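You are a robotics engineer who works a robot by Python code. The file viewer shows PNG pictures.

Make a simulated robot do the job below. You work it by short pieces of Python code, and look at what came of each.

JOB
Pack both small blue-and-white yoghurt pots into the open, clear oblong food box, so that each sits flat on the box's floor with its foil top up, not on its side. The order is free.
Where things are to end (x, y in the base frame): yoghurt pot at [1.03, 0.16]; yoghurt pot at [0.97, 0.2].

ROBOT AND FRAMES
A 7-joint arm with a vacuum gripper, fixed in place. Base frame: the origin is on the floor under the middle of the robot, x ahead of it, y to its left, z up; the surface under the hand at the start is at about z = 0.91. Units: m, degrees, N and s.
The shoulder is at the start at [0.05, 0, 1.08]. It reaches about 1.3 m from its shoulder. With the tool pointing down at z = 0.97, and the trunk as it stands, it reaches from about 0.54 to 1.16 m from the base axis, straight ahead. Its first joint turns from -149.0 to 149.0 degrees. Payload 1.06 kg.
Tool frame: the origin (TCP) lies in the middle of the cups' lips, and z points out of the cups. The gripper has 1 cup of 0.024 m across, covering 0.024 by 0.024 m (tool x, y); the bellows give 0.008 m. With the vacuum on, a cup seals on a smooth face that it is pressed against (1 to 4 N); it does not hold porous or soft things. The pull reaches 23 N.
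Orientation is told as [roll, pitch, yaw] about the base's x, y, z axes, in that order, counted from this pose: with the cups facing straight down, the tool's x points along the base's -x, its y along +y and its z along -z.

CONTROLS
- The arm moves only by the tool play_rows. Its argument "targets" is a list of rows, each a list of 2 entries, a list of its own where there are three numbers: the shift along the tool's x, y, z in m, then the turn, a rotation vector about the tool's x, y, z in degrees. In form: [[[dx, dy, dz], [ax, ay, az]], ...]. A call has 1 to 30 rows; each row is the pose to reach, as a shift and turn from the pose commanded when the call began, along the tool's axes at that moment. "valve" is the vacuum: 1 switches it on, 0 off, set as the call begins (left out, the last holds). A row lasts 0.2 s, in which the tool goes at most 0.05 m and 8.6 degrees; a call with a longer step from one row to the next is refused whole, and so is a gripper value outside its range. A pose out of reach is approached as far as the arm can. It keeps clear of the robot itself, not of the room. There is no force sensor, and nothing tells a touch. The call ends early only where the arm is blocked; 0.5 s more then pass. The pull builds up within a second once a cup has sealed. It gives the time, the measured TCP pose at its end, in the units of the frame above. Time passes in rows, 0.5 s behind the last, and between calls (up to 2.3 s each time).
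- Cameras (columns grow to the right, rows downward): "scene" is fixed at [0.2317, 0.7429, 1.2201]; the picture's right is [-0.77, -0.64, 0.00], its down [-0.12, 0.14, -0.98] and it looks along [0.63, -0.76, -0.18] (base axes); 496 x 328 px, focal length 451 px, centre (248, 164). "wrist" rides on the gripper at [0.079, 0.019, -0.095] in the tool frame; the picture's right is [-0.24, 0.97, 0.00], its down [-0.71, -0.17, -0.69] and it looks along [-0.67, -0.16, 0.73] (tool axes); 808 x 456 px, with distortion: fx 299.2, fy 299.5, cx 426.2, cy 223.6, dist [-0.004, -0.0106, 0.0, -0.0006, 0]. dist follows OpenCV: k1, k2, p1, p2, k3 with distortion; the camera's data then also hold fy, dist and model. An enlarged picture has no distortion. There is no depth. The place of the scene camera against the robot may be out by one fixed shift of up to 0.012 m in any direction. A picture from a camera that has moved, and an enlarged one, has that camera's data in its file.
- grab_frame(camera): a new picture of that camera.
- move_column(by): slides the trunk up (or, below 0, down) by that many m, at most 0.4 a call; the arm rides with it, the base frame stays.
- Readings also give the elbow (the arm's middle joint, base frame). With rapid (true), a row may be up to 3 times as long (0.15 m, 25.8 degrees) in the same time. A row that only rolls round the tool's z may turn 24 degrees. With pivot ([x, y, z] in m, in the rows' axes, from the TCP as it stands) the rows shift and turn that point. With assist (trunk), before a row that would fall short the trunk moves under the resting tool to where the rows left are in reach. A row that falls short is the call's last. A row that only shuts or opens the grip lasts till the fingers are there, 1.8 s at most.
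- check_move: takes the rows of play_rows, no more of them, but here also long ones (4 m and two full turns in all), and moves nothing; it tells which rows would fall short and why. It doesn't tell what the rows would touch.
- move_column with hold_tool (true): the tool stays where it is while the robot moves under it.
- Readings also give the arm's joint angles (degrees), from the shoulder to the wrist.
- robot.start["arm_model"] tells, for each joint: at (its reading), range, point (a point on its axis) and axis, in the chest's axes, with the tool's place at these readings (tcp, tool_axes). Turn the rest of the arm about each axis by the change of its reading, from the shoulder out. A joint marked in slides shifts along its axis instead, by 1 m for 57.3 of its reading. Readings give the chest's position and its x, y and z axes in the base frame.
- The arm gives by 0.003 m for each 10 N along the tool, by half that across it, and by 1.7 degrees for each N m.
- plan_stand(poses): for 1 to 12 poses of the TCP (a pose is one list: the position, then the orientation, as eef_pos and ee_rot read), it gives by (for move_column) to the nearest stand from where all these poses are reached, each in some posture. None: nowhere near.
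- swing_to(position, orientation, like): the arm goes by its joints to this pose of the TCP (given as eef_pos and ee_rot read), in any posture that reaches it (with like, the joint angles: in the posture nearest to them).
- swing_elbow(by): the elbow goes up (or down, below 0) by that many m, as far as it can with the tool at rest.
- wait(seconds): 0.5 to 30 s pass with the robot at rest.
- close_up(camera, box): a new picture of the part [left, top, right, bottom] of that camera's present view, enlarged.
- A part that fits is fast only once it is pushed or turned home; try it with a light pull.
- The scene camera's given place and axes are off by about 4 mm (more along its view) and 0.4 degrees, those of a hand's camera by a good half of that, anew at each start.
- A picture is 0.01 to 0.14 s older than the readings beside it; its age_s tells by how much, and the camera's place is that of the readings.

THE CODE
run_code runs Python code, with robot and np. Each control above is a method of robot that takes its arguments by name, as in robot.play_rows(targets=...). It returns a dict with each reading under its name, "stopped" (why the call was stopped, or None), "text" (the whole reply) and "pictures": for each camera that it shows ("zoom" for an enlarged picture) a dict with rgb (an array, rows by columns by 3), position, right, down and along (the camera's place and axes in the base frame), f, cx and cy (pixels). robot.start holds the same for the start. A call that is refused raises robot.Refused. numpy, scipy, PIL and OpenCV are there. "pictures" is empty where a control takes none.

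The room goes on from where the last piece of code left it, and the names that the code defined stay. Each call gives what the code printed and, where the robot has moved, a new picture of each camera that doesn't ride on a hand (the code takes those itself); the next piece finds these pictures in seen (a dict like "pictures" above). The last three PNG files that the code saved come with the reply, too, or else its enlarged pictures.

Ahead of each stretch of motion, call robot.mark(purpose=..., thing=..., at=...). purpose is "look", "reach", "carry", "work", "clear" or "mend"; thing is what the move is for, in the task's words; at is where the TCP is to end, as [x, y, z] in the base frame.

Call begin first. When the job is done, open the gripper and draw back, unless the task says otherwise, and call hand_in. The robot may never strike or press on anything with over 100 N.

Request:
begin()

```text
The code runs in /workdir/runs/start0.
t: 0.0
eef_pos: [0.5712, 0.3662, 1.1034]
ee_rot: [0.0, 0.0, 0.0]
joint angles: [-35.1, 108.8, 5.5, 5.5, 0.0, -108.8, 35.1]
elbow: [0.4933, 0.3134, 1.2682]
trunk travel left (down, up): [-0.575, 0.135]
chest position: [-0.0005, 0.0006, 1.0805]
chest axes: [[1.0, 0.0, 0.0], [0.0, 1.0, -0.0001], [0.0, 0.0001, 1.0]]
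at 0 s; pictures: scene
```

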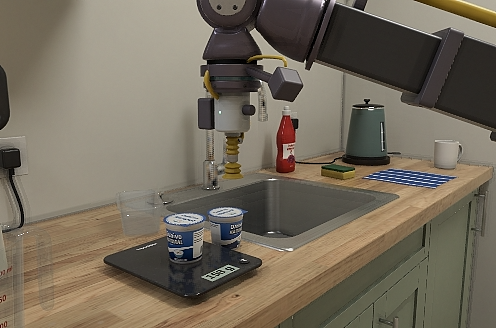

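```python
import json
from PIL import Image
print({k:(v if k!='pictures' else list(v)) for k,v in robot.start.items() if k!='text'})
def info(p): return {k:v for k,v in p.items() if k!='rgb'}
w=robot.grab_frame(camera='wrist'); W0=w['pictures']['wrist']; print(info(W0))
Image.fromarray(W0['rgb']).resize((1616,912),Image.LANCZOS).save('w0.png')
z=robot.close_up(camera='scene',box=[90,170,280,300]); Z0=z['pictures']['zoom']; print(info(Z0), Z0['rgb'].shape)
Image.fromarray(Z0['rgb']).save('z0.png')
print(info(robot.start['pictures']['scene']))
```

```text
{'stopped': None, 't': 0.0, 'eef_pos': [0.5712, 0.3662, 1.1034], 'ee_rot': [0.0, 0.0, 0.0], 'joint angles': [-35.1, 108.8, 5.5, 5.5, 0.0, -108.8, 35.1], 'elbow': [0.4933, 0.3134, 1.2682], 'trunk travel left (down, up)': [-0.575, 0.135], 'chest position': [-0.0005, 0.0006, 1.0805], 'chest axes': [[1.0, 0.0, 0.0], [0.0, 1.0, -0.0001], [0.0, 0.0001, 1.0]], 'pictures': ['scene', 'wrist'], 'arm_model': {'at': [-35.1, 108.8, 5.52, 5.52, 0.0, -108.8, 35.1], 'range': [[-147.0, 147.0], [38.0, 138.0], [0.0, 18.0], [0.0, 18.0], [-164.0, 164.0], [-115.0, 115.0], [-172.0, 172.0]], 'point': [[0.05, -0.0001, -0.1299], [0.05, -0.0001, 0.0001], [0.4034, 0.2482, 0.1472], [0.4934, 0.3115, 0.1847], [0.4934, 0.3115, 0.1847], [0.5709, 0.366, 0.2169], [0.5709, 0.366, 0.1519]], 'axis': [[0.0, 0.0001, -1.0], [0.575, -0.8182, -0.0001], [0.7745, 0.5443, 0.3224], [0.7745, 0.5443, 0.3224], [0.7745, 0.5443, 0.3224], [0.575, -0.8182, 0.0], [0.0, 0.0001, -1.0]], 'slides': [False, False, True, True, False, False, False], 'tcp': [0.5709, 0.366, 0.0239], 'tool_axes': [[-1.0, 0.0, 0.0], [0.0, 1.0, 0.0001], [0.0, 0.0001, -1.0]]}}
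{'position': array([0.491 , 0.3853, 1.1984]), 'right': array([ 2.357e-01,  9.718e-01, -3.000e-04]), 'down': array([ 0.7079, -0.1714,  0.6852]), 'along': array([ 0.6658, -0.1618, -0.7283]), 'f': 299.2, 'cx': 426.2, 'cy': 223.6, 'fy': 299.5, 'dist': array([-0.004 , -0.0106,  0.    , -0.0006,  0.    ]), 'model': 'radial', 'age_s': 0.08}
{'position': array([0.2317, 0.7429, 1.2201]), 'right': array([-0.7692, -0.639 ,  0.    ]), 'down': array([-0.1157,  0.1393, -0.9835]), 'along': array([ 0.6284, -0.7565, -0.181 ]), 'f': 1136.9, 'cx': 407.0, 'cy': -15.1, 'age_s': 0.087} (328, 496, 3)
{'position': array([0.2317, 0.7429, 1.2201]), 'right': array([-0.7692, -0.639 ,  0.    ]), 'down': array([-0.1157,  0.1393, -0.9835]), 'along': array([ 0.6284, -0.7565, -0.181 ]), 'f': 450.6, 'cx': 248.0, 'cy': 164.0, 'age_s': 0.087}
at 0 s; pictures: w0.png, z0.png
```

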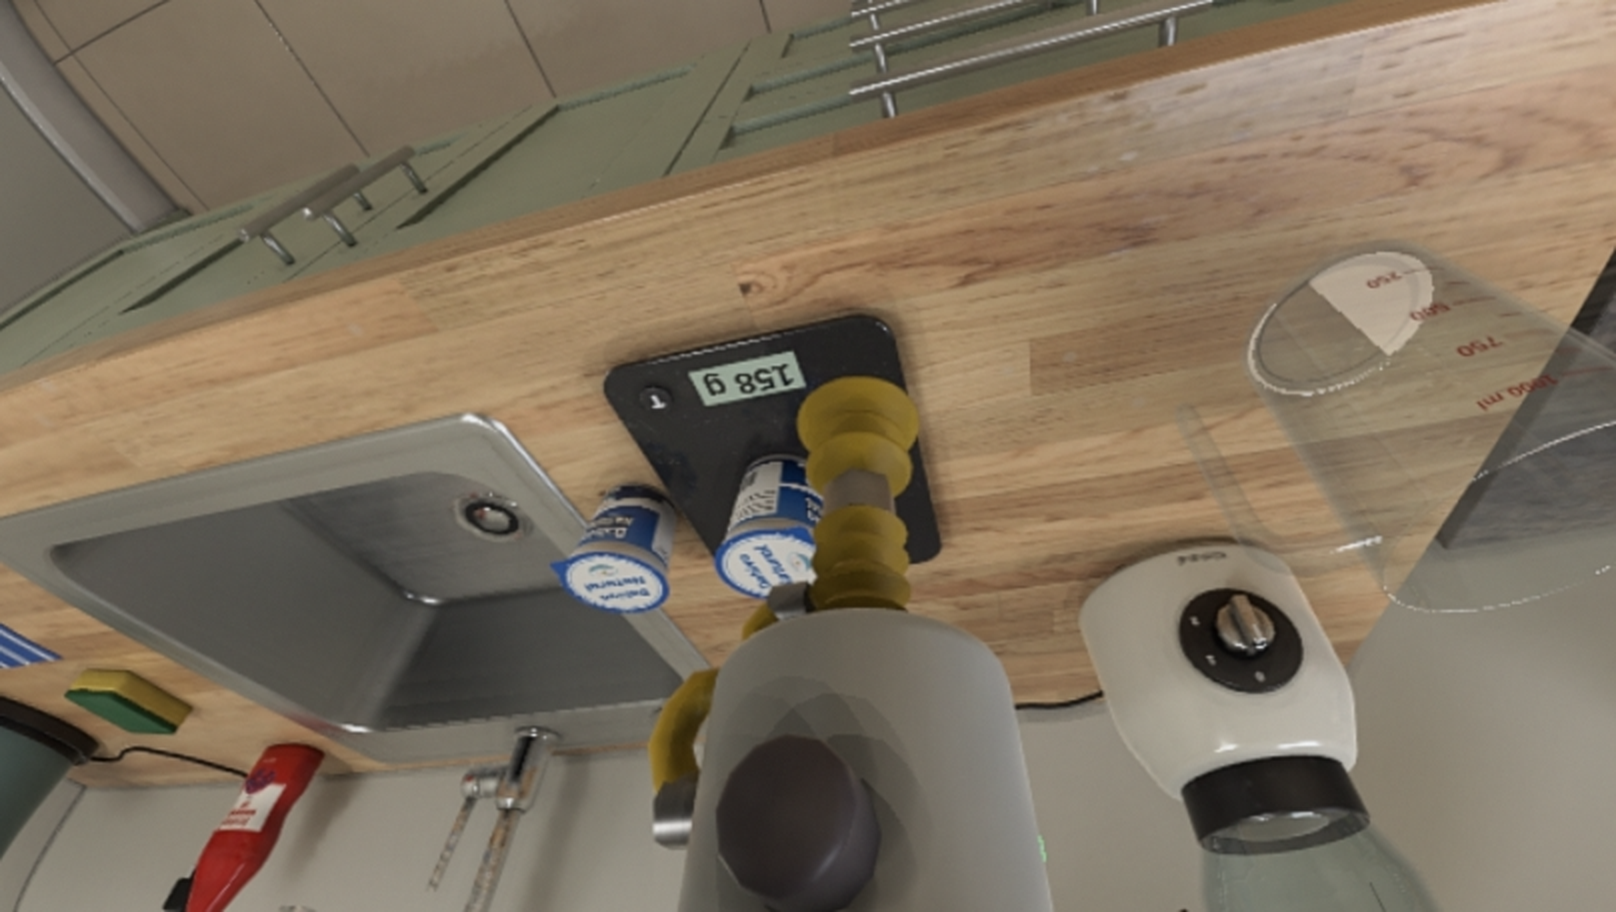

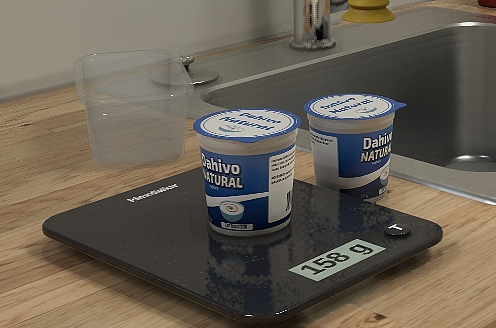

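```python
def zoom(cam,box,name,scale=3):
    z=robot.close_up(camera=cam,box=box)['pictures']['zoom']
    im=Image.fromarray(z['rgb']); im=im.resize((im.width*scale,im.height*scale),Image.BICUBIC); im.save(name)
    print(name,info(z),z['rgb'].shape)
    return z
Zb=zoom('scene',[100,180,183,235],'zb.png')
Zp=zoom('scene',[158,200,258,266],'zp.png')
Zw=zoom('wrist',[265,215,445,317],'zw.png',2)
```

```text
zb.png {'position': array([0.2317, 0.7429, 1.2201]), 'right': array([-0.7692, -0.639 ,  0.    ]), 'down': array([-0.1157,  0.1393, -0.9835]), 'along': array([ 0.6284, -0.7565, -0.181 ]), 'f': 2687.1, 'cx': 883.1, 'cy': -95.4, 'age_s': 0.087} (328, 496, 3)
zp.png {'position': array([0.2317, 0.7429, 1.2201]), 'right': array([-0.7692, -0.639 ,  0.    ]), 'down': array([-0.1157,  0.1393, -0.9835]), 'along': array([ 0.6284, -0.7565, -0.181 ]), 'f': 2234.9, 'cx': 446.4, 'cy': -178.2, 'age_s': 0.087} (328, 496, 3)
zw.png {'position': array([0.491 , 0.3853, 1.1984]), 'right': array([ 2.357e-01,  9.718e-01, -3.000e-04]), 'down': array([ 0.7079, -0.1714,  0.6852]), 'along': array([ 0.6658, -0.1618, -0.7283]), 'f': 1333.4, 'cx': 722.1, 'cy': 38.5, 'age_s': 0.08} (455, 808, 3)
at 0 s; pictures: zb.png, zp.png, zw.png
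```

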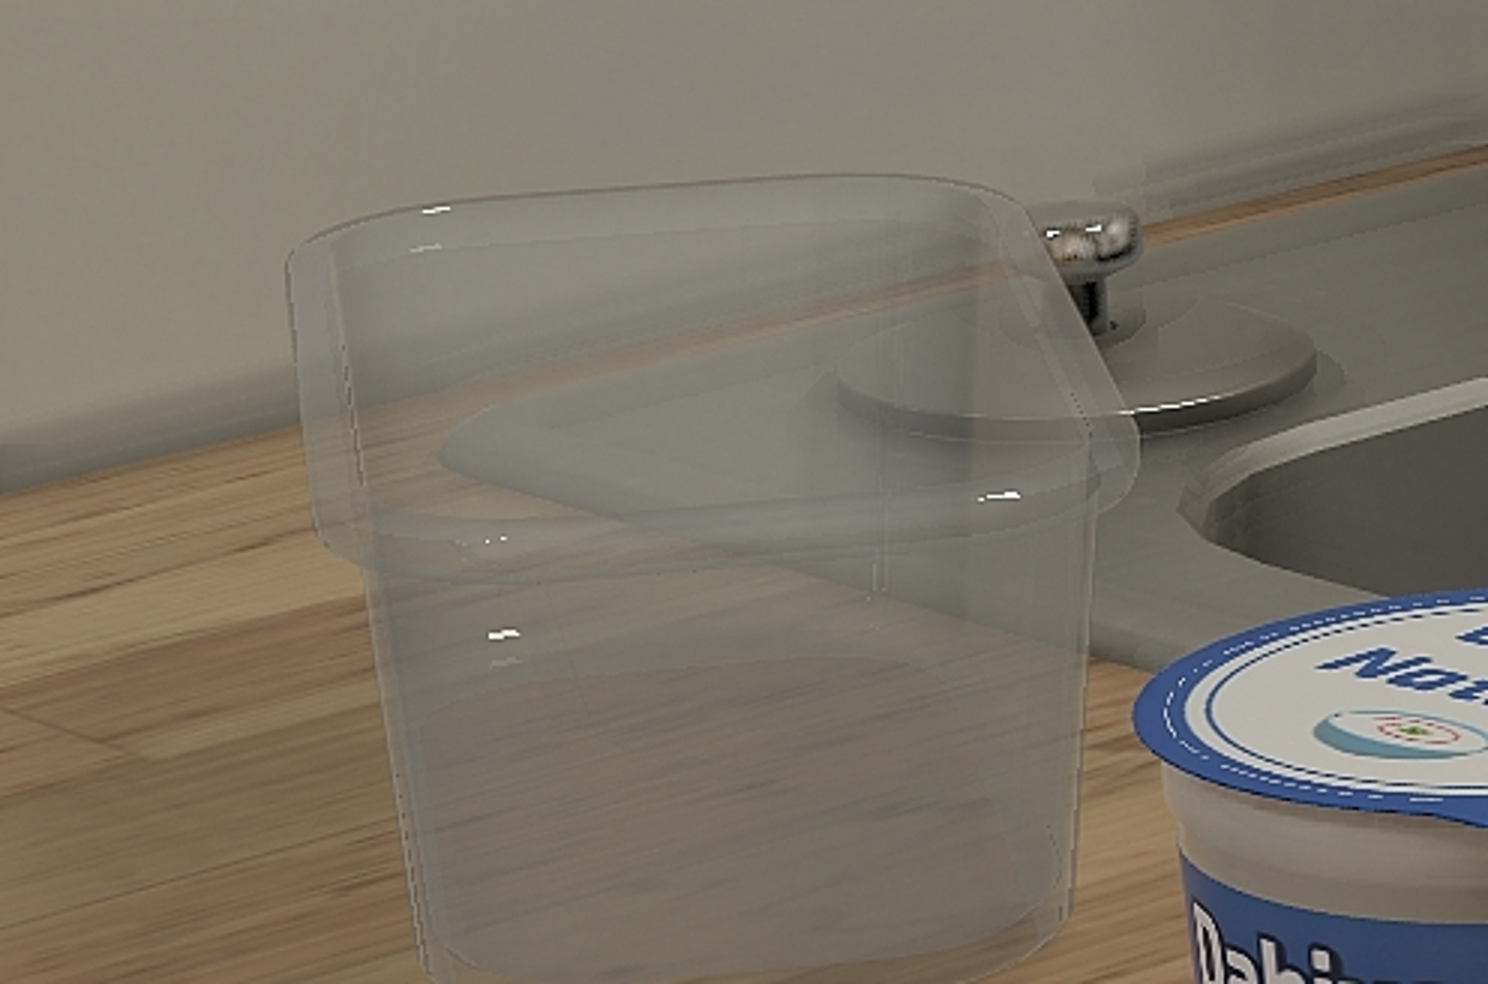

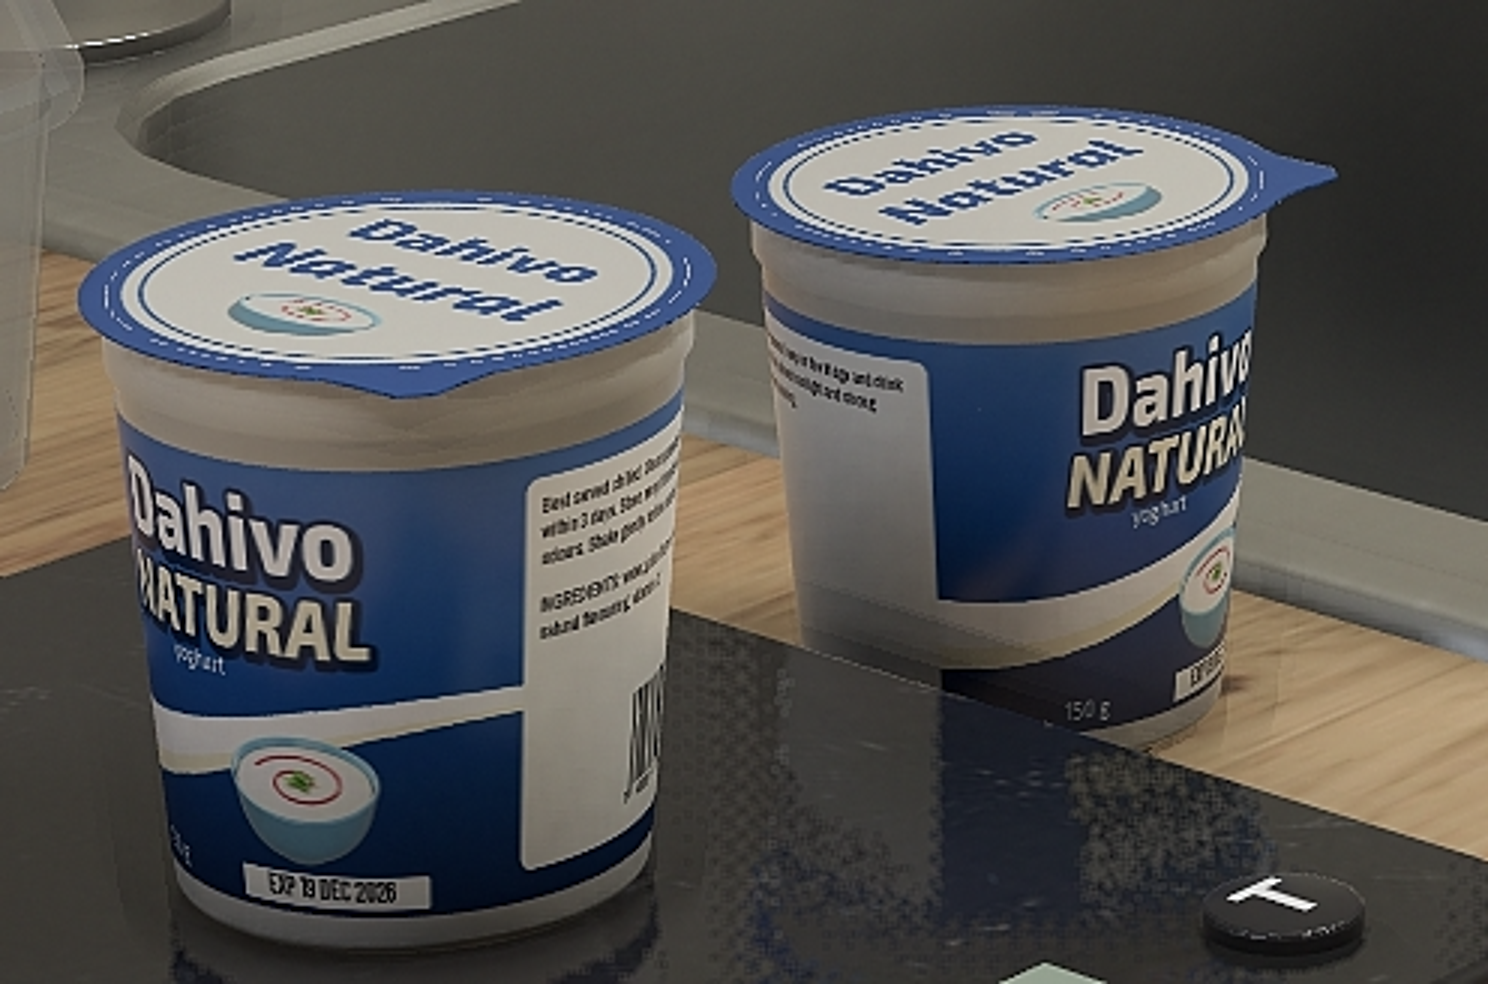

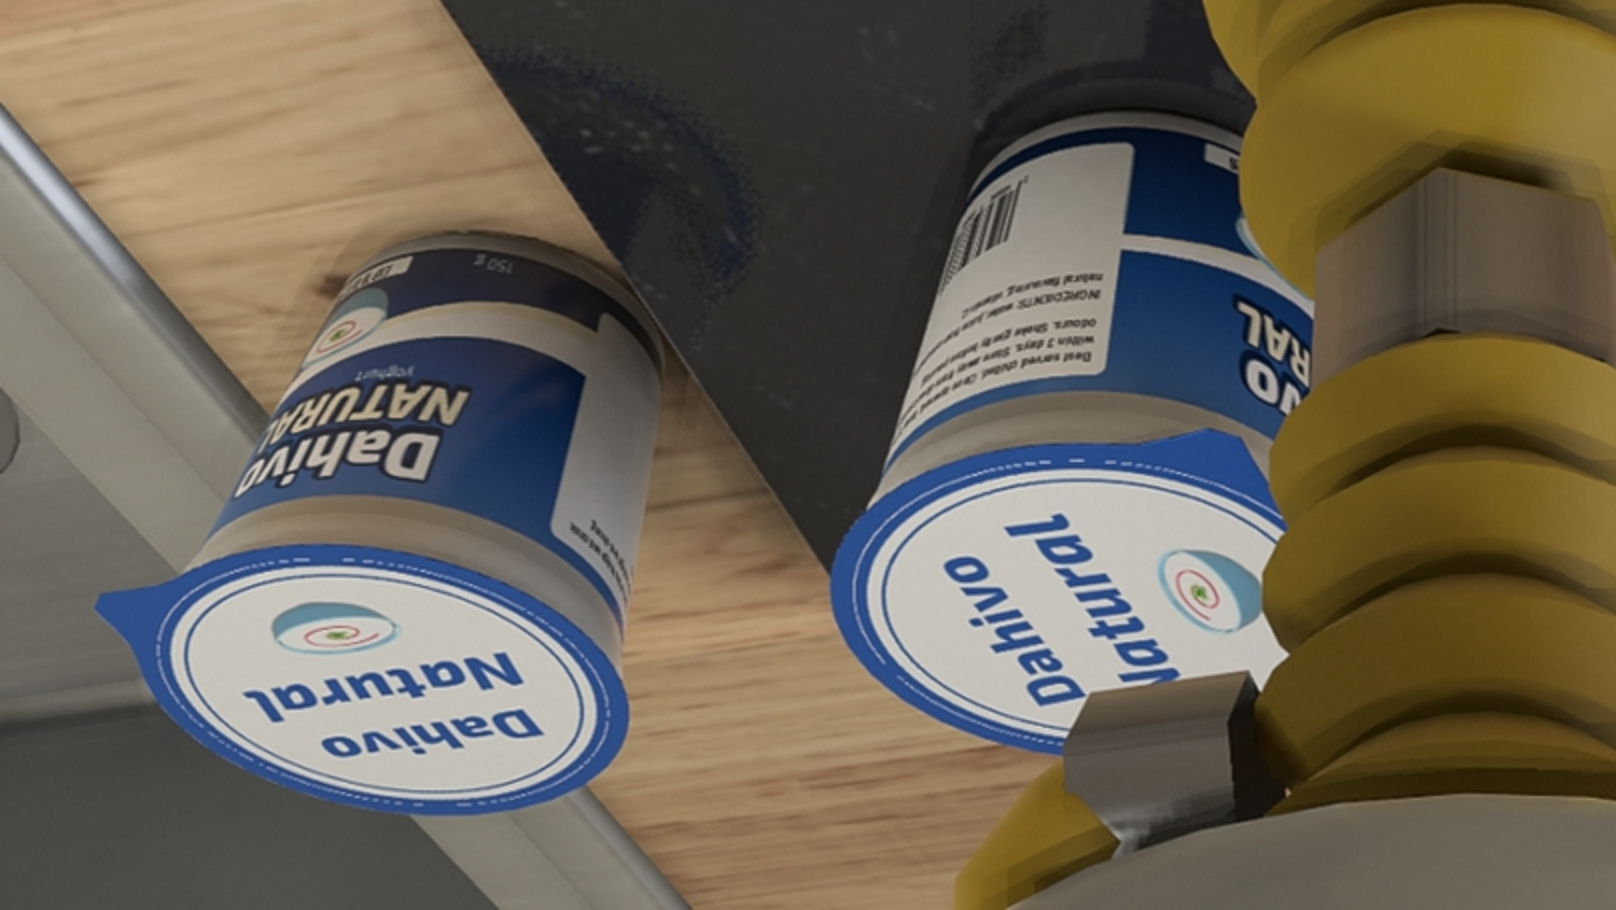

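```python
import cv2
from scipy.optimize import least_squares
def ray(p,u,v,s=1):
    u=(u+0.5)/s-0.5; v=(v+0.5)/s-0.5
    d=p['along']+p['right']*(u-p['cx'])/p['f']+p['down']*(v-p['cy'])/p.get('fy',p['f'])
    return p['position'],d/np.linalg.norm(d)
def tri(*rs):
    A=np.zeros((3,3));b=np.zeros(3)
    for o,d in rs:
        M=np.eye(3)-np.outer(d,d);A+=M;b+=M@o
    x=np.linalg.solve(A,b)
    return x.round(4),[round(float(np.linalg.norm(np.cross(x-o,d))),4) for o,d in rs]
def onz(r,z): o,d=r; return (o+d*(z-o[2])/d[2])
def proj(p,X,s=1):
    X=np.atleast_2d(X)-p['position']; z=X@p['along']
    u=p['cx']+p['f']*(X@p['right'])/z; v=p['cy']+p.get('fy',p['f'])*(X@p['down'])/z
    return np.c_[(u+.5)*s-.5,(v+.5)*s-.5]
for n,a,b in [('logoA',(305,307),(1200,594)),('logoB',(1098,198),(338,635)),('tabB',(1337,174),(97,604)),('tabA',(410,398),(1222,431))]:
    print(n,tri(ray(Zp,*a,3),ray(Zw,*b,2)))
# lid outlines
ptsA_s=[(79,298),(100,262),(180,222),(300,195),(420,189),(560,198),(670,229),(716,270),(690,310),(600,346),(250,373),(150,352),(95,325)]
ptsB_s=[(731,188),(770,148),(880,117),(1020,105),(1150,114),(1230,137),(1230,226),(1120,256),(980,264),(850,253),(760,222)]
ptsA_w=[(832,590),(850,530),(920,474),(1040,445),(850,650),(920,708),(1040,750)]
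ptsB_w=[(300,545),(420,553),(530,591),(600,648),(629,715),(600,775),(540,805),(450,815),(330,798),(220,753),(160,700)]
def fitc(p,pts,s,z):
    P=np.array([onz(ray(p,u,v,s),z)[:2] for u,v in pts])
    r=least_squares(lambda q:np.linalg.norm(P-q[:2],axis=1)-q[2],[*P.mean(0),0.035])
    return r.x.round(4),round(float(np.std(r.fun)),4)
for z in [0.975,0.98,0.985,0.99,0.995,1.0,1.005]:
    print(z,'A',fitc(Zp,ptsA_s,3,z),fitc(Zw,ptsA_w,2,z),'B',fitc(Zp,ptsB_s,3,z),fitc(Zw,ptsB_w,2,z))
Zb2=zoom('scene',[95,180,195,246],'zb2.png')
```

```text
logoA (array([0.7445, 0.2937, 1.0062]), [0.001, 0.001])
logoB (array([0.7438, 0.1723, 0.9912]), [0.0007, 0.0007])
tabB (array([0.7312, 0.1437, 0.99  ]), [0.001, 0.001])
tabA (array([0.7163, 0.305 , 1.0053]), [0.0008, 0.0008])
0.975 A (array([0.8217, 0.2124, 0.0383]), 0.0005) (array([0.7846, 0.2634, 0.0374]), 0.0002) B (array([0.7926, 0.1343, 0.0353]), 0.0004) (array([0.7781, 0.1564, 0.0348]), 0.0003)
0.98 A (array([0.8097, 0.2232, 0.0375]), 0.0005) (array([0.778 , 0.2661, 0.0365]), 0.0002) B (array([0.7811, 0.1467, 0.0345]), 0.0004) (array([0.7716, 0.1615, 0.034 ]), 0.0003)
0.985 A (array([0.7977, 0.234 , 0.0367]), 0.0005) (array([0.7714, 0.2688, 0.0357]), 0.0002) B (array([0.7697, 0.1591, 0.0338]), 0.0003) (array([0.7652, 0.1666, 0.0332]), 0.0003)
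0.99 A (array([0.7856, 0.2448, 0.036 ]), 0.0005) (array([0.7649, 0.2715, 0.0349]), 0.0002) B (array([0.7583, 0.1716, 0.0331]), 0.0003) (array([0.7588, 0.1718, 0.0324]), 0.0003)
0.995 A (array([0.7736, 0.2557, 0.0352]), 0.0005) (array([0.7583, 0.2743, 0.034 ]), 0.0001) B (array([0.7468, 0.184 , 0.0324]), 0.0003) (array([0.7524, 0.1769, 0.0317]), 0.0003)
1.0 A (array([0.7616, 0.2665, 0.0344]), 0.0004) (array([0.7517, 0.277 , 0.0332]), 0.0001) B (array([0.7354, 0.1964, 0.0317]), 0.0003) (array([0.7459, 0.182 , 0.0309]), 0.0003)
1.005 A (array([0.7495, 0.2773, 0.0336]), 0.0004) (array([0.7451, 0.2797, 0.0324]), 0.0001) B (array([0.7239, 0.2088, 0.0309]), 0.0003) (array([0.7395, 0.1871, 0.0301]), 0.0002)
zb2.png {'position': array([0.2317, 0.7429, 1.2201]), 'right': array([-0.7692, -0.639 ,  0.    ]), 'down': array([-0.1157,  0.1393, -0.9835]), 'along': array([ 0.6284, -0.7565, -0.181 ]), 'f': 2234.9, 'cx': 758.9, 'cy': -79.0, 'age_s': 0.087} (328, 496, 3)
at 0 s; pictures: zb2.png
```

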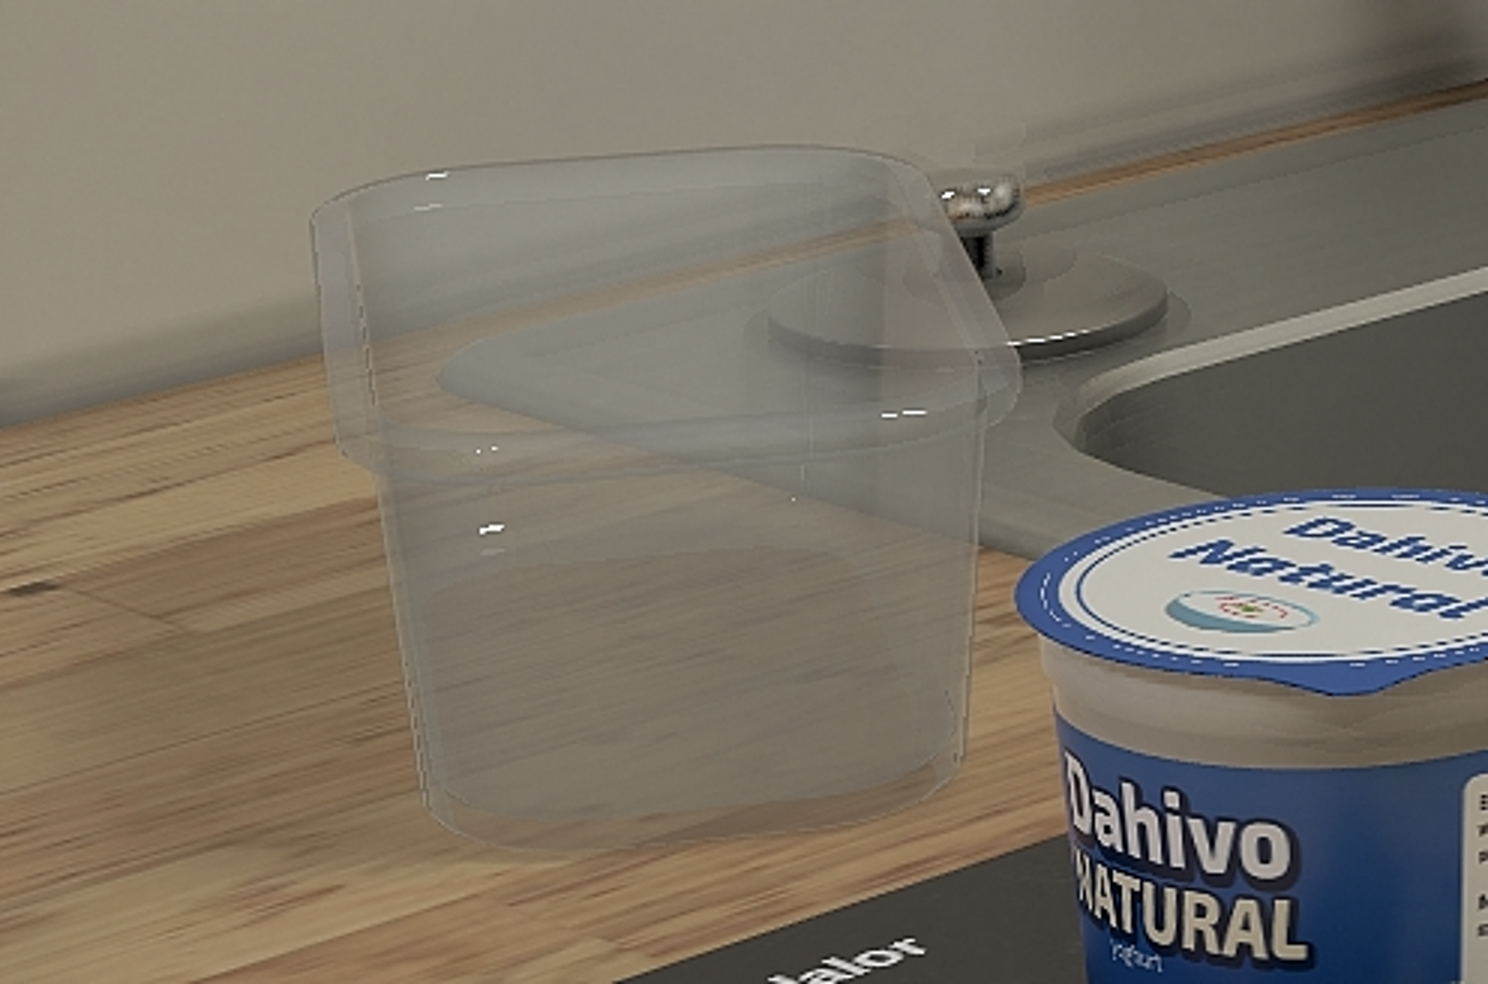

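```python
# pot bottoms
botA_s=[(180,900),(215,925),(280,945),(370,952),(470,945),(560,922),(620,893),(645,865)]
botB_w=[(360,262),(400,240),(460,230),(520,236),(580,260),(630,295),(660,340)]
botA_w=[(985,165),(1030,130),(1080,113),(1140,110),(1200,118)]
for z in [0.905,0.91,0.915,0.92,0.925,0.93,0.935,0.94]:
    print(z,'A',fitc(Zp,botA_s,3,z),fitc(Zw,botA_w,2,z),'B',fitc(Zw,botB_w,2,z))
def rr_sd(P,q):
    cx,cy,th,a,b,r=q
    c,s=np.cos(th),np.sin(th); D=P-[cx,cy]; u=D@[c,s]; v=D@[-s,c]
    qx=np.abs(u)-(a-r); qy=np.abs(v)-(b-r)
    return np.hypot(np.maximum(qx,0),np.maximum(qy,0))+np.minimum(np.maximum(qx,qy),0)-r
rim=[(311,218),(340,195),(400,174),(470,163),(620,153),(760,145),(840,149),(900,162),(930,182),(975,265),(1018,352),(1005,385),(940,411),(850,425),(640,440),(500,451),(410,447),(350,428),(331,405),(320,310)]
bot=[(428,812),(460,838),(520,853),(600,855),(720,842),(840,828),(920,800),(962,765)]
for z in [0.97,0.98,0.99,1.0]:
    P=np.array([onz(ray(Zb2,u,v,3),z)[:2] for u,v in rim])
    r=least_squares(lambda q:rr_sd(P,q),[*P.mean(0),-0.6,0.09,0.05,0.025]); print(z,r.x.round(4),np.degrees(r.x[2]).round(1),r.fun.std().round(4))
print(np.array([onz(ray(Zb2,u,v,3),0.91)[:2] for u,v in bot]).round(3))
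import PIL.ImageOps as IO
a=Zb2['rgb'][30:300,85:360].astype(float); a=np.clip((a-85)*4,0,255).astype(np.uint8)
Image.fromarray(a).resize((275*4,270*4),Image.BICUBIC).save('enh.png')
```

```text
0.905 A (array([0.8138, 0.22  , 0.0291]), 0.0001) (array([0.7822, 0.2649, 0.0288]), 0.0001) B (array([0.7803, 0.1534, 0.0262]), 0.0002)
0.91 A (array([0.8046, 0.2283, 0.0286]), 0.0001) (array([0.7772, 0.267 , 0.0283]), 0.0001) B (array([0.7754, 0.1574, 0.0258]), 0.0002)
0.915 A (array([0.7953, 0.2366, 0.0282]), 0.0001) (array([0.7723, 0.269 , 0.0278]), 0.0001) B (array([0.7705, 0.1613, 0.0254]), 0.0002)
0.92 A (array([0.7861, 0.2449, 0.0277]), 0.0001) (array([0.7673, 0.2711, 0.0273]), 0.0001) B (array([0.7655, 0.1653, 0.0249]), 0.0002)
0.925 A (array([0.7769, 0.2532, 0.0273]), 0.0001) (array([0.7624, 0.2731, 0.0268]), 0.0001) B (array([0.7606, 0.1692, 0.0245]), 0.0002)
0.93 A (array([0.7676, 0.2615, 0.0268]), 0.0001) (array([0.7574, 0.2752, 0.0263]), 0.0001) B (array([0.7557, 0.1732, 0.024 ]), 0.0002)
0.935 A (array([0.7584, 0.2698, 0.0263]), 0.0001) (array([0.7524, 0.2772, 0.0258]), 0.0001) B (array([0.7507, 0.1771, 0.0236]), 0.0002)
0.94 A (array([0.7492, 0.2781, 0.0259]), 0.0001) (array([0.7475, 0.2793, 0.0253]), 0.0001) B (array([0.7458, 0.1811, 0.0231]), 0.0001)
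0.97 [ 1.0151  0.1691 -0.5653  0.0833  0.0459  0.0291] -32.4 0.0006
0.98 [ 0.9838  0.192  -0.5653  0.08    0.044   0.0279] -32.4 0.0006
0.99 [ 0.9524  0.215  -0.5653  0.0766  0.0422  0.0267] -32.4 0.0006
1.0 [ 0.9211  0.2379 -0.5653  0.0733  0.0404  0.0256] -32.4 0.0006
[[0.994 0.226]
 [0.981 0.229]
 [0.97  0.227]
 [0.961 0.221]
 [0.953 0.207]
 [0.945 0.193]
 [0.945 0.179]
 [0.953 0.166]]
at 0 s; pictures: enh.png
```

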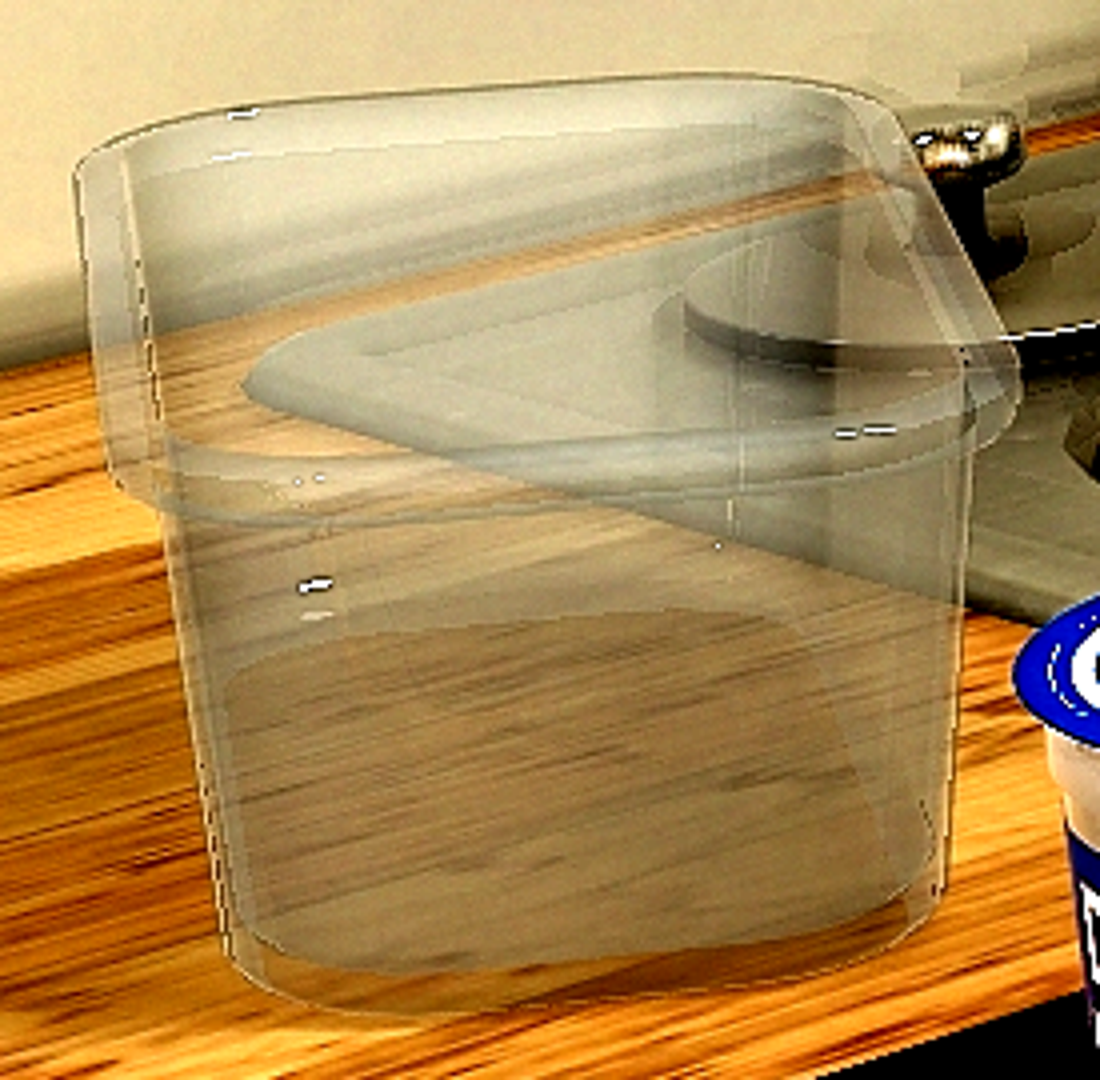

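```python
Zc=zoom('scene',[190,135,273,190],'zc.png')
T0=np.array(robot.start['eef_pos'])
print(proj(Zc,T0,3))
Zc2=zoom('scene',[170,40,330,190],'zc2.png')
print(proj(Zc2,W0['position'],3))
Zwc=zoom('wrist',[340,170,520,272],'zwc.png',2)
print(proj(Zwc,T0,2))
```

```text
zc.png {'position': array([0.2317, 0.7429, 1.2201]), 'right': array([-0.7692, -0.639 ,  0.    ]), 'down': array([-0.1157,  0.1393, -0.9835]), 'along': array([ 0.6284, -0.7565, -0.181 ]), 'f': 2687.1, 'cx': 346.4, 'cy': 172.9, 'age_s': 0.087} (328, 496, 3)
[[723.10869772 876.95346918]]
zc2.png {'position': array([0.2317, 0.7429, 1.2201]), 'right': array([-0.7692, -0.639 ,  0.    ]), 'down': array([-0.1157,  0.1393, -0.9835]), 'along': array([ 0.6284, -0.7565, -0.181 ]), 'f': 985.3, 'cx': 243.6, 'cy': 271.1, 'age_s': 0.087} (328, 496, 3)
[[928.13752152 419.14438534]]
zwc.png {'position': array([0.491 , 0.3853, 1.1984]), 'right': array([ 2.357e-01,  9.718e-01, -3.000e-04]), 'down': array([ 0.7079, -0.1714,  0.6852]), 'along': array([ 0.6658, -0.1618, -0.7283]), 'f': 1335.0, 'cx': 386.7, 'cy': 239.3, 'age_s': 0.08} (455, 808, 3)
[[781.76621062 371.88278023]]
at 0 s; pictures: zc.png, zc2.png, zwc.png
```

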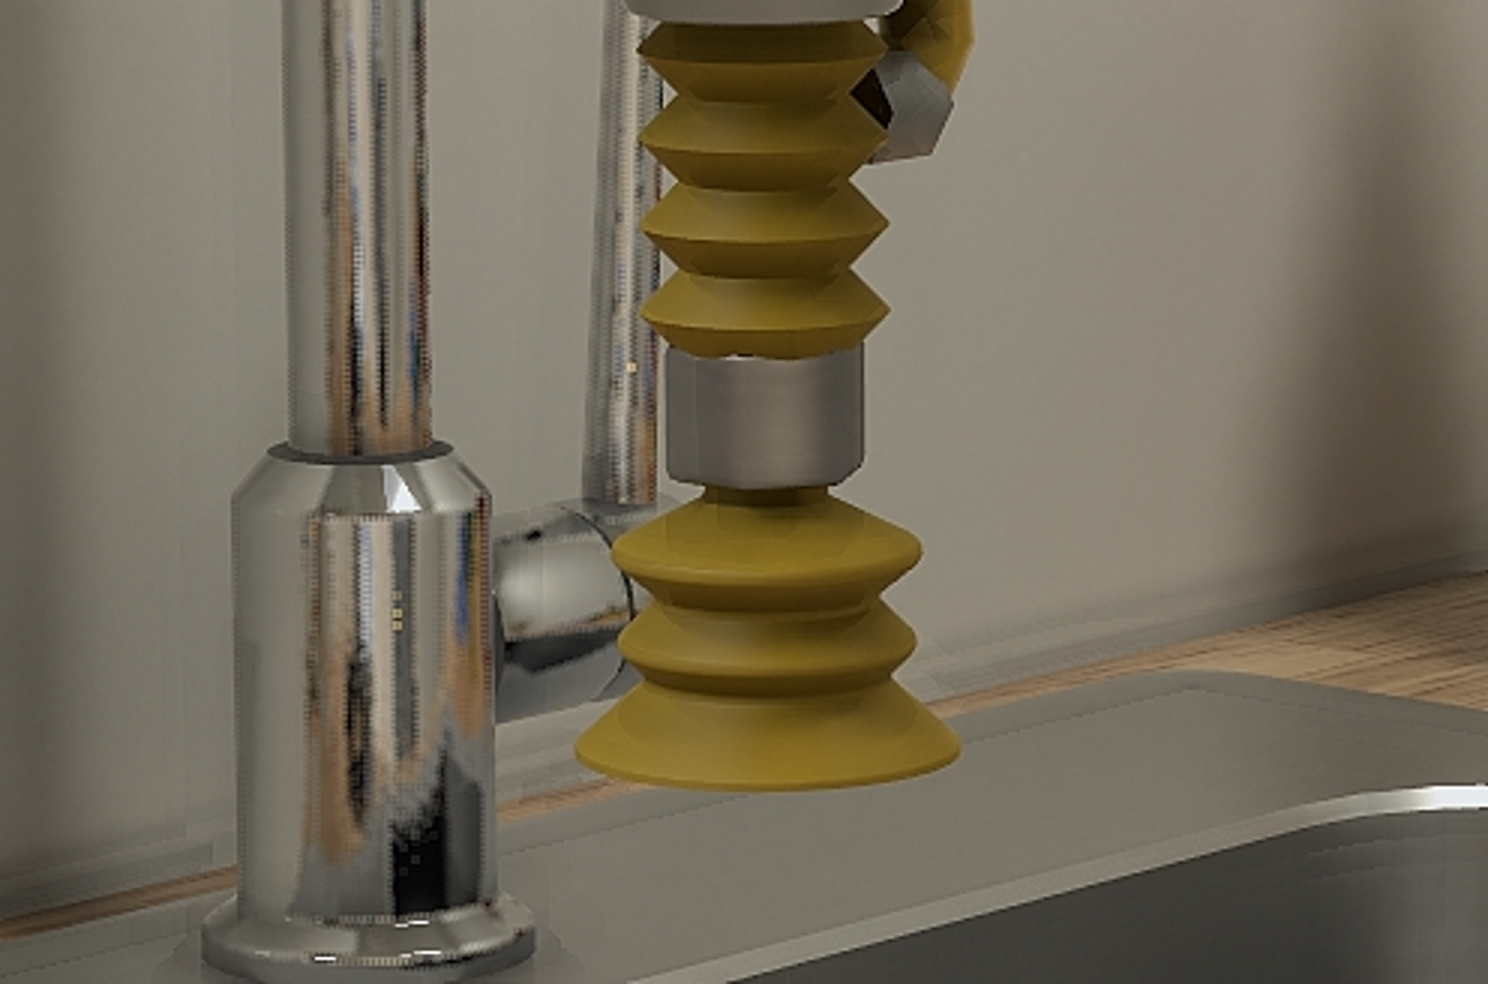

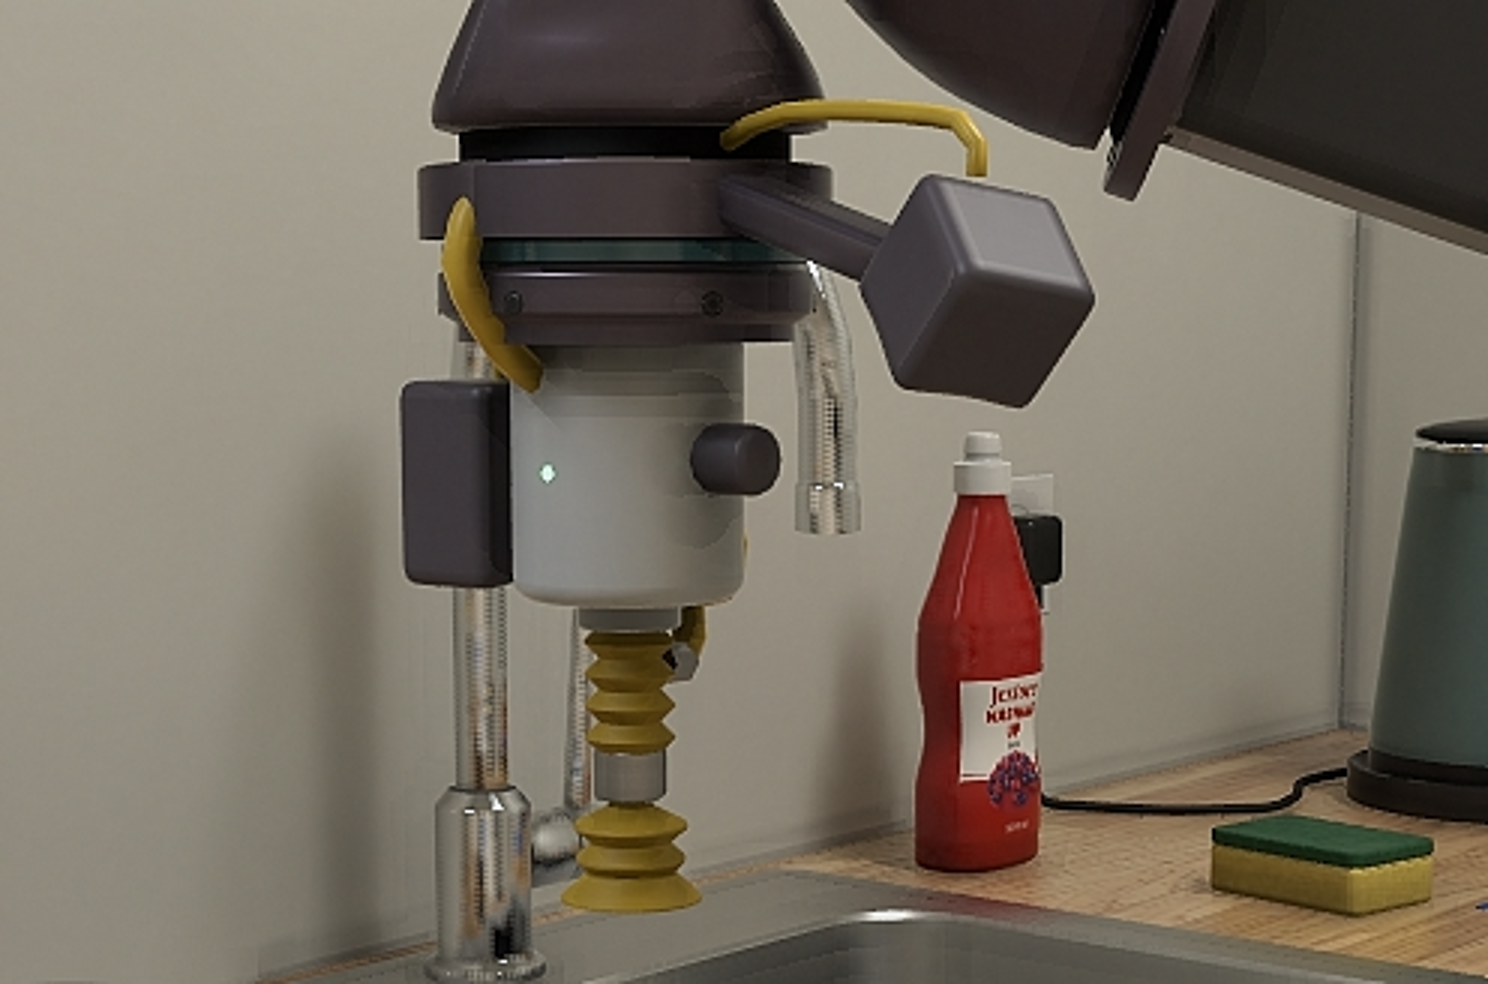

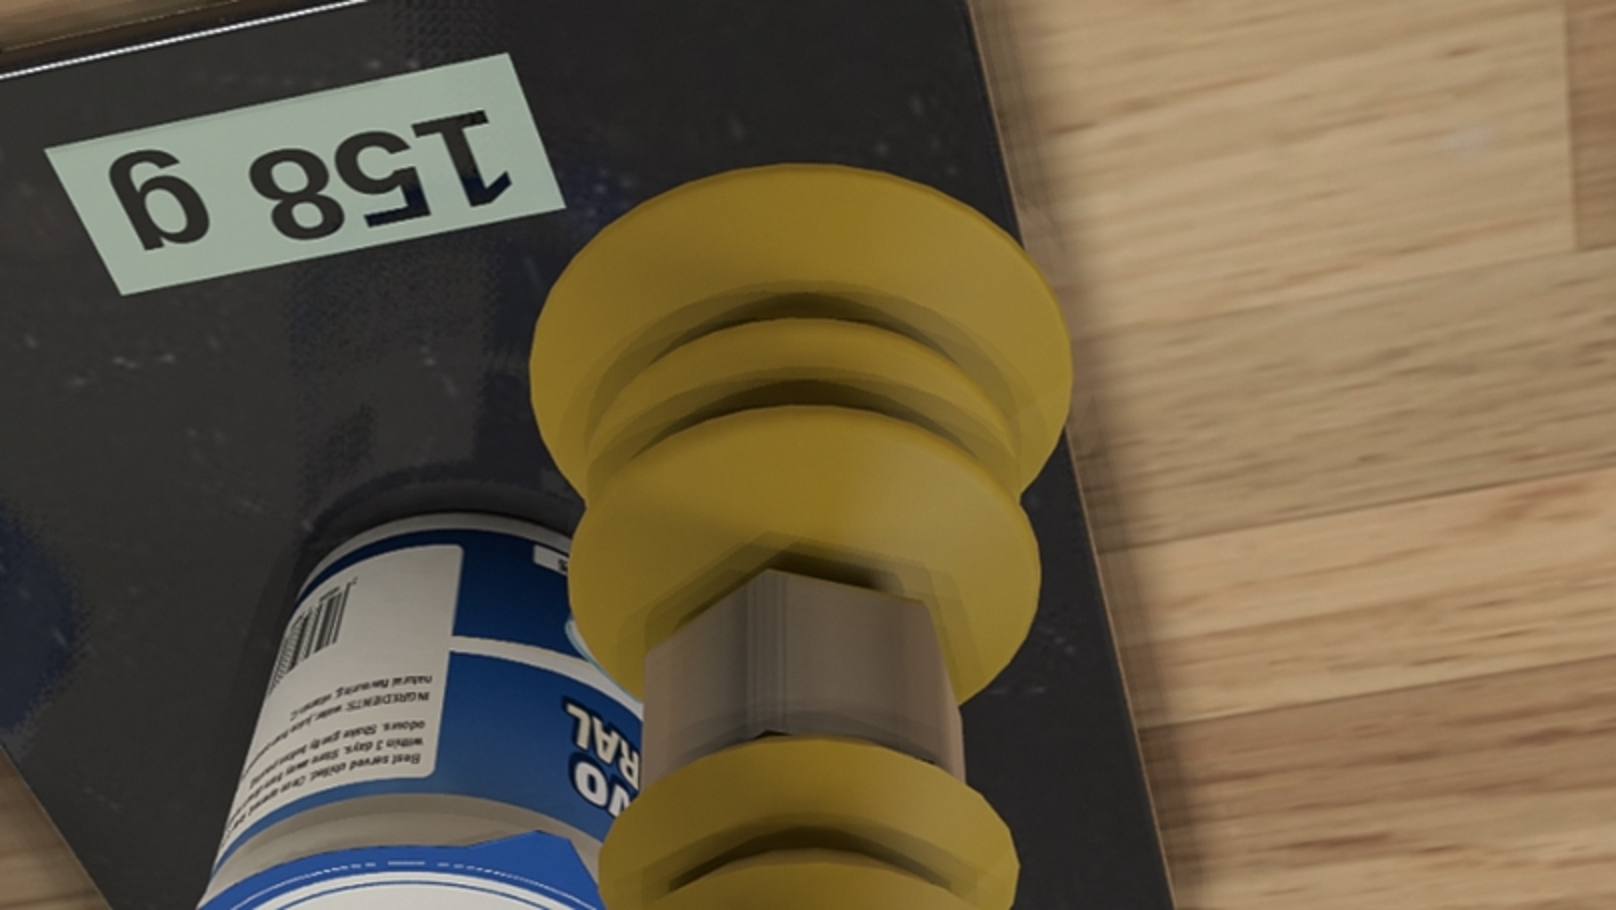

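```python
S0=robot.start['pictures']['scene']
dS=-0.0029*S0['right']+0.0083*S0['down']
def fixS(p):
    q=dict(p); q['position']=S0['position']+dS; return q
print(proj(fixS(Zc),T0,3))
def fixW(p):
    q=dict(p); q['position']=p['position']-0.0007*p['right']; return q
Zp_,Zw_,Zb2_=fixS(Zp),fixW(Zw),fixS(Zb2)
for n,a,b in [('logoA',(305,307),(1200,594)),('logoB',(1098,198),(338,635)),('tabB',(1337,174),(97,604)),('tabA',(410,398),(1222,431))]:
    print(n,tri(ray(Zp_,*a,3),ray(Zw_,*b,2)))
for z in [0.975,0.98,0.985,0.99,0.995]:
    print(z,'A',fitc(Zp_,ptsA_s,3,z),fitc(Zw_,ptsA_w,2,z),'B',fitc(Zp_,ptsB_s,3,z),fitc(Zw_,ptsB_w,2,z))
for z in [0.905,0.91,0.915,0.92,0.925,0.93]:
    print(z,'A',fitc(Zp_,botA_s,3,z),fitc(Zw_,botA_w,2,z),'B',fitc(Zw_,botB_w,2,z))
for z in [0.96,0.965,0.97,0.975]:
    P=np.array([onz(ray(Zb2_,u,v,3),z)[:2] for u,v in rim])
    r=least_squares(lambda q:rr_sd(P,q),[*P.mean(0),-0.6,0.09,0.05,0.025]); print(z,r.x.round(4),np.degrees(r.x[2]).round(1),r.fun.std().round(4))
print(robot.plan_stand(poses=[[0.76,0.275,0.99,0,0,0],[0.77,0.16,0.975,0,0,0],[1.03,0.16,0.975,0,0,0],[1.03,0.16,1.08,0,0,0],[0.97,0.2,0.975,0,0,0]])['text'])
```

```text
[[768.11658725 748.1343267 ]]
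logoA (array([0.7584, 0.2871, 0.9941]), [0.0004, 0.0004])
logoB (array([0.7636, 0.1548, 0.9748]), [0.0008, 0.0008])
tabB (array([0.7515, 0.1231, 0.9728]), [0.0005, 0.0005])
tabA (array([0.7288, 0.299 , 0.9931]), [0.0003, 0.0003])
0.975 A (array([0.8034, 0.2331, 0.037 ]), 0.0005) (array([0.7844, 0.2627, 0.0374]), 0.0002) B (array([0.7752, 0.1576, 0.0341]), 0.0003) (array([0.7779, 0.1557, 0.0348]), 0.0003)
0.98 A (array([0.7913, 0.2439, 0.0362]), 0.0005) (array([0.7778, 0.2654, 0.0365]), 0.0002) B (array([0.7637, 0.17  , 0.0334]), 0.0003) (array([0.7715, 0.1608, 0.034 ]), 0.0003)
0.985 A (array([0.7793, 0.2547, 0.0355]), 0.0005) (array([0.7713, 0.2681, 0.0357]), 0.0002) B (array([0.7523, 0.1824, 0.0326]), 0.0003) (array([0.765 , 0.166 , 0.0332]), 0.0003)
0.99 A (array([0.7672, 0.2655, 0.0347]), 0.0004) (array([0.7647, 0.2709, 0.0349]), 0.0002) B (array([0.7408, 0.1948, 0.0319]), 0.0003) (array([0.7586, 0.1711, 0.0324]), 0.0003)
0.995 A (array([0.7552, 0.2763, 0.0339]), 0.0004) (array([0.7581, 0.2736, 0.034 ]), 0.0001) B (array([0.7294, 0.2073, 0.0312]), 0.0003) (array([0.7522, 0.1762, 0.0317]), 0.0003)
0.905 A (array([0.8   , 0.2366, 0.0284]), 0.0001) (array([0.782 , 0.2643, 0.0288]), 0.0001) B (array([0.7802, 0.1527, 0.0262]), 0.0002)
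0.91 A (array([0.7908, 0.2449, 0.0279]), 0.0001) (array([0.7771, 0.2663, 0.0283]), 0.0001) B (array([0.7752, 0.1567, 0.0258]), 0.0002)
0.915 A (array([0.7815, 0.2532, 0.0274]), 0.0001) (array([0.7721, 0.2684, 0.0278]), 0.0001) B (array([0.7703, 0.1606, 0.0254]), 0.0002)
0.92 A (array([0.7723, 0.2615, 0.027 ]), 0.0001) (array([0.7672, 0.2704, 0.0273]), 0.0001) B (array([0.7654, 0.1646, 0.0249]), 0.0002)
0.925 A (array([0.7631, 0.2698, 0.0265]), 0.0001) (array([0.7622, 0.2725, 0.0268]), 0.0001) B (array([0.7604, 0.1685, 0.0245]), 0.0002)
0.93 A (array([0.7538, 0.2781, 0.026 ]), 0.0001) (array([0.7572, 0.2745, 0.0263]), 0.0001) B (array([0.7555, 0.1725, 0.024 ]), 0.0002)
0.96 [ 1.0221  0.1679 -0.5653  0.0839  0.0462  0.0293] -32.4 0.0006
0.965 [ 1.0065  0.1793 -0.5653  0.0822  0.0453  0.0287] -32.4 0.0006
0.97 [ 0.9908  0.1908 -0.5653  0.0806  0.0444  0.0281] -32.4 0.0006
0.975 [ 0.9751  0.2023 -0.5653  0.0789  0.0435  0.0275] -32.4 0.0006
by: 0.1
at 0 s; pictures: scene
```

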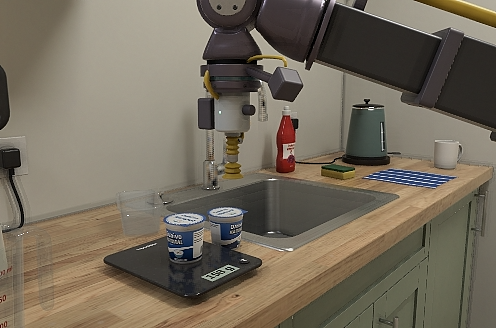

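```python
from scipy.spatial.transform import Rotation as Rot
cmd={'p':np.array(robot.start['eef_pos'],float),'yaw':0.0}
def Rtool(yaw): return Rot.from_euler('z',yaw,degrees=True).as_matrix()@np.diag([-1.,1,-1])
def rows_of(P,Y):
    R=Rtool(cmd['yaw'])
    return [[[float(x) for x in (R.T@(np.array(p)-cmd['p'])).round(5)],[0.,0.,round(float(-(y-cmd['yaw'])),3)]] for p,y in zip(P,Y)]
def bez(C,n=400):
    from math import comb
    C=np.array(C,float);k=len(C)-1;t=np.linspace(0,1,n)[:,None]
    return sum(comb(k,i)*t**i*(1-t)**(k-i)*C[i] for i in range(k+1))
def timed(D,n):
    s=np.r_[0,np.cumsum(np.linalg.norm(np.diff(D,axis=0),axis=1))]
    e=(1-np.cos(np.pi*np.arange(1,n+1)/n))/2
    return np.c_[[np.interp(e*s[-1],s,D[:,i]) for i in range(3)]].T,e
def go(C,n,yaw=None,valve=None,dry=False):
    P,e=timed(bez([cmd['p']]+list(C)),n)
    y1=cmd['yaw'] if yaw is None else yaw
    Y=cmd['yaw']+(y1-cmd['yaw'])*e
    rows=rows_of(P,Y)
    if dry:
        print(P.round(3), np.linalg.norm(np.diff(np.r_[[cmd['p']],P],axis=0),axis=1).max()); return robot.check_move(targets=rows)
    kw={} if valve is None else {'valve':valve}
    r=robot.play_rows(targets=rows,**kw)
    cmd['p']=P[-1].copy();cmd['yaw']=float(y1)
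    print(r['text']); return r
pts=[(0.778,0.156,1.01),(0.778,0.156,0.97),(0.778,0.156,1.06),(1.03,0.16,1.06),(1.03,0.16,0.975),(1.03,0.16,1.03),(0.76,0.273,1.03),(0.76,0.273,0.988),(0.76,0.273,1.06),(0.97,0.2,1.06),(0.97,0.2,0.975),(0.9,0.22,1.1)]
print(robot.check_move(targets=rows_of(pts,[-30]*len(pts)))['text'])
print(go([(0.74,0.195,1.09),(0.778,0.156,1.06),(0.778,0.156,1.012)],12,yaw=-30,dry=True)['text'])
for n,uv,z in [('tap',(211,187),0.912),('wall',(60,214),0.91),('wall2',(260,170),0.91)]: print(n,onz(ray(fixS(S0),*uv),z).round(3))
```

```text
every row is in reach
[[0.575 0.362 1.103]
 [0.587 0.351 1.102]
 [0.605 0.332 1.1  ]
 [0.629 0.308 1.098]
 [0.656 0.28  1.094]
 [0.686 0.25  1.088]
 [0.715 0.22  1.08 ]
 [0.742 0.193 1.069]
 [0.763 0.171 1.053]
 [0.775 0.159 1.033]
 [0.778 0.156 1.018]
 [0.778 0.156 1.012]] 0.04253549187726917
every row is in reach
tap [ 1.122 -0.158  0.912]
wall [1.208 0.252 0.91 ]
wall2 [ 1.176 -0.454  0.91 ]
at 0 s; pictures: scene
```

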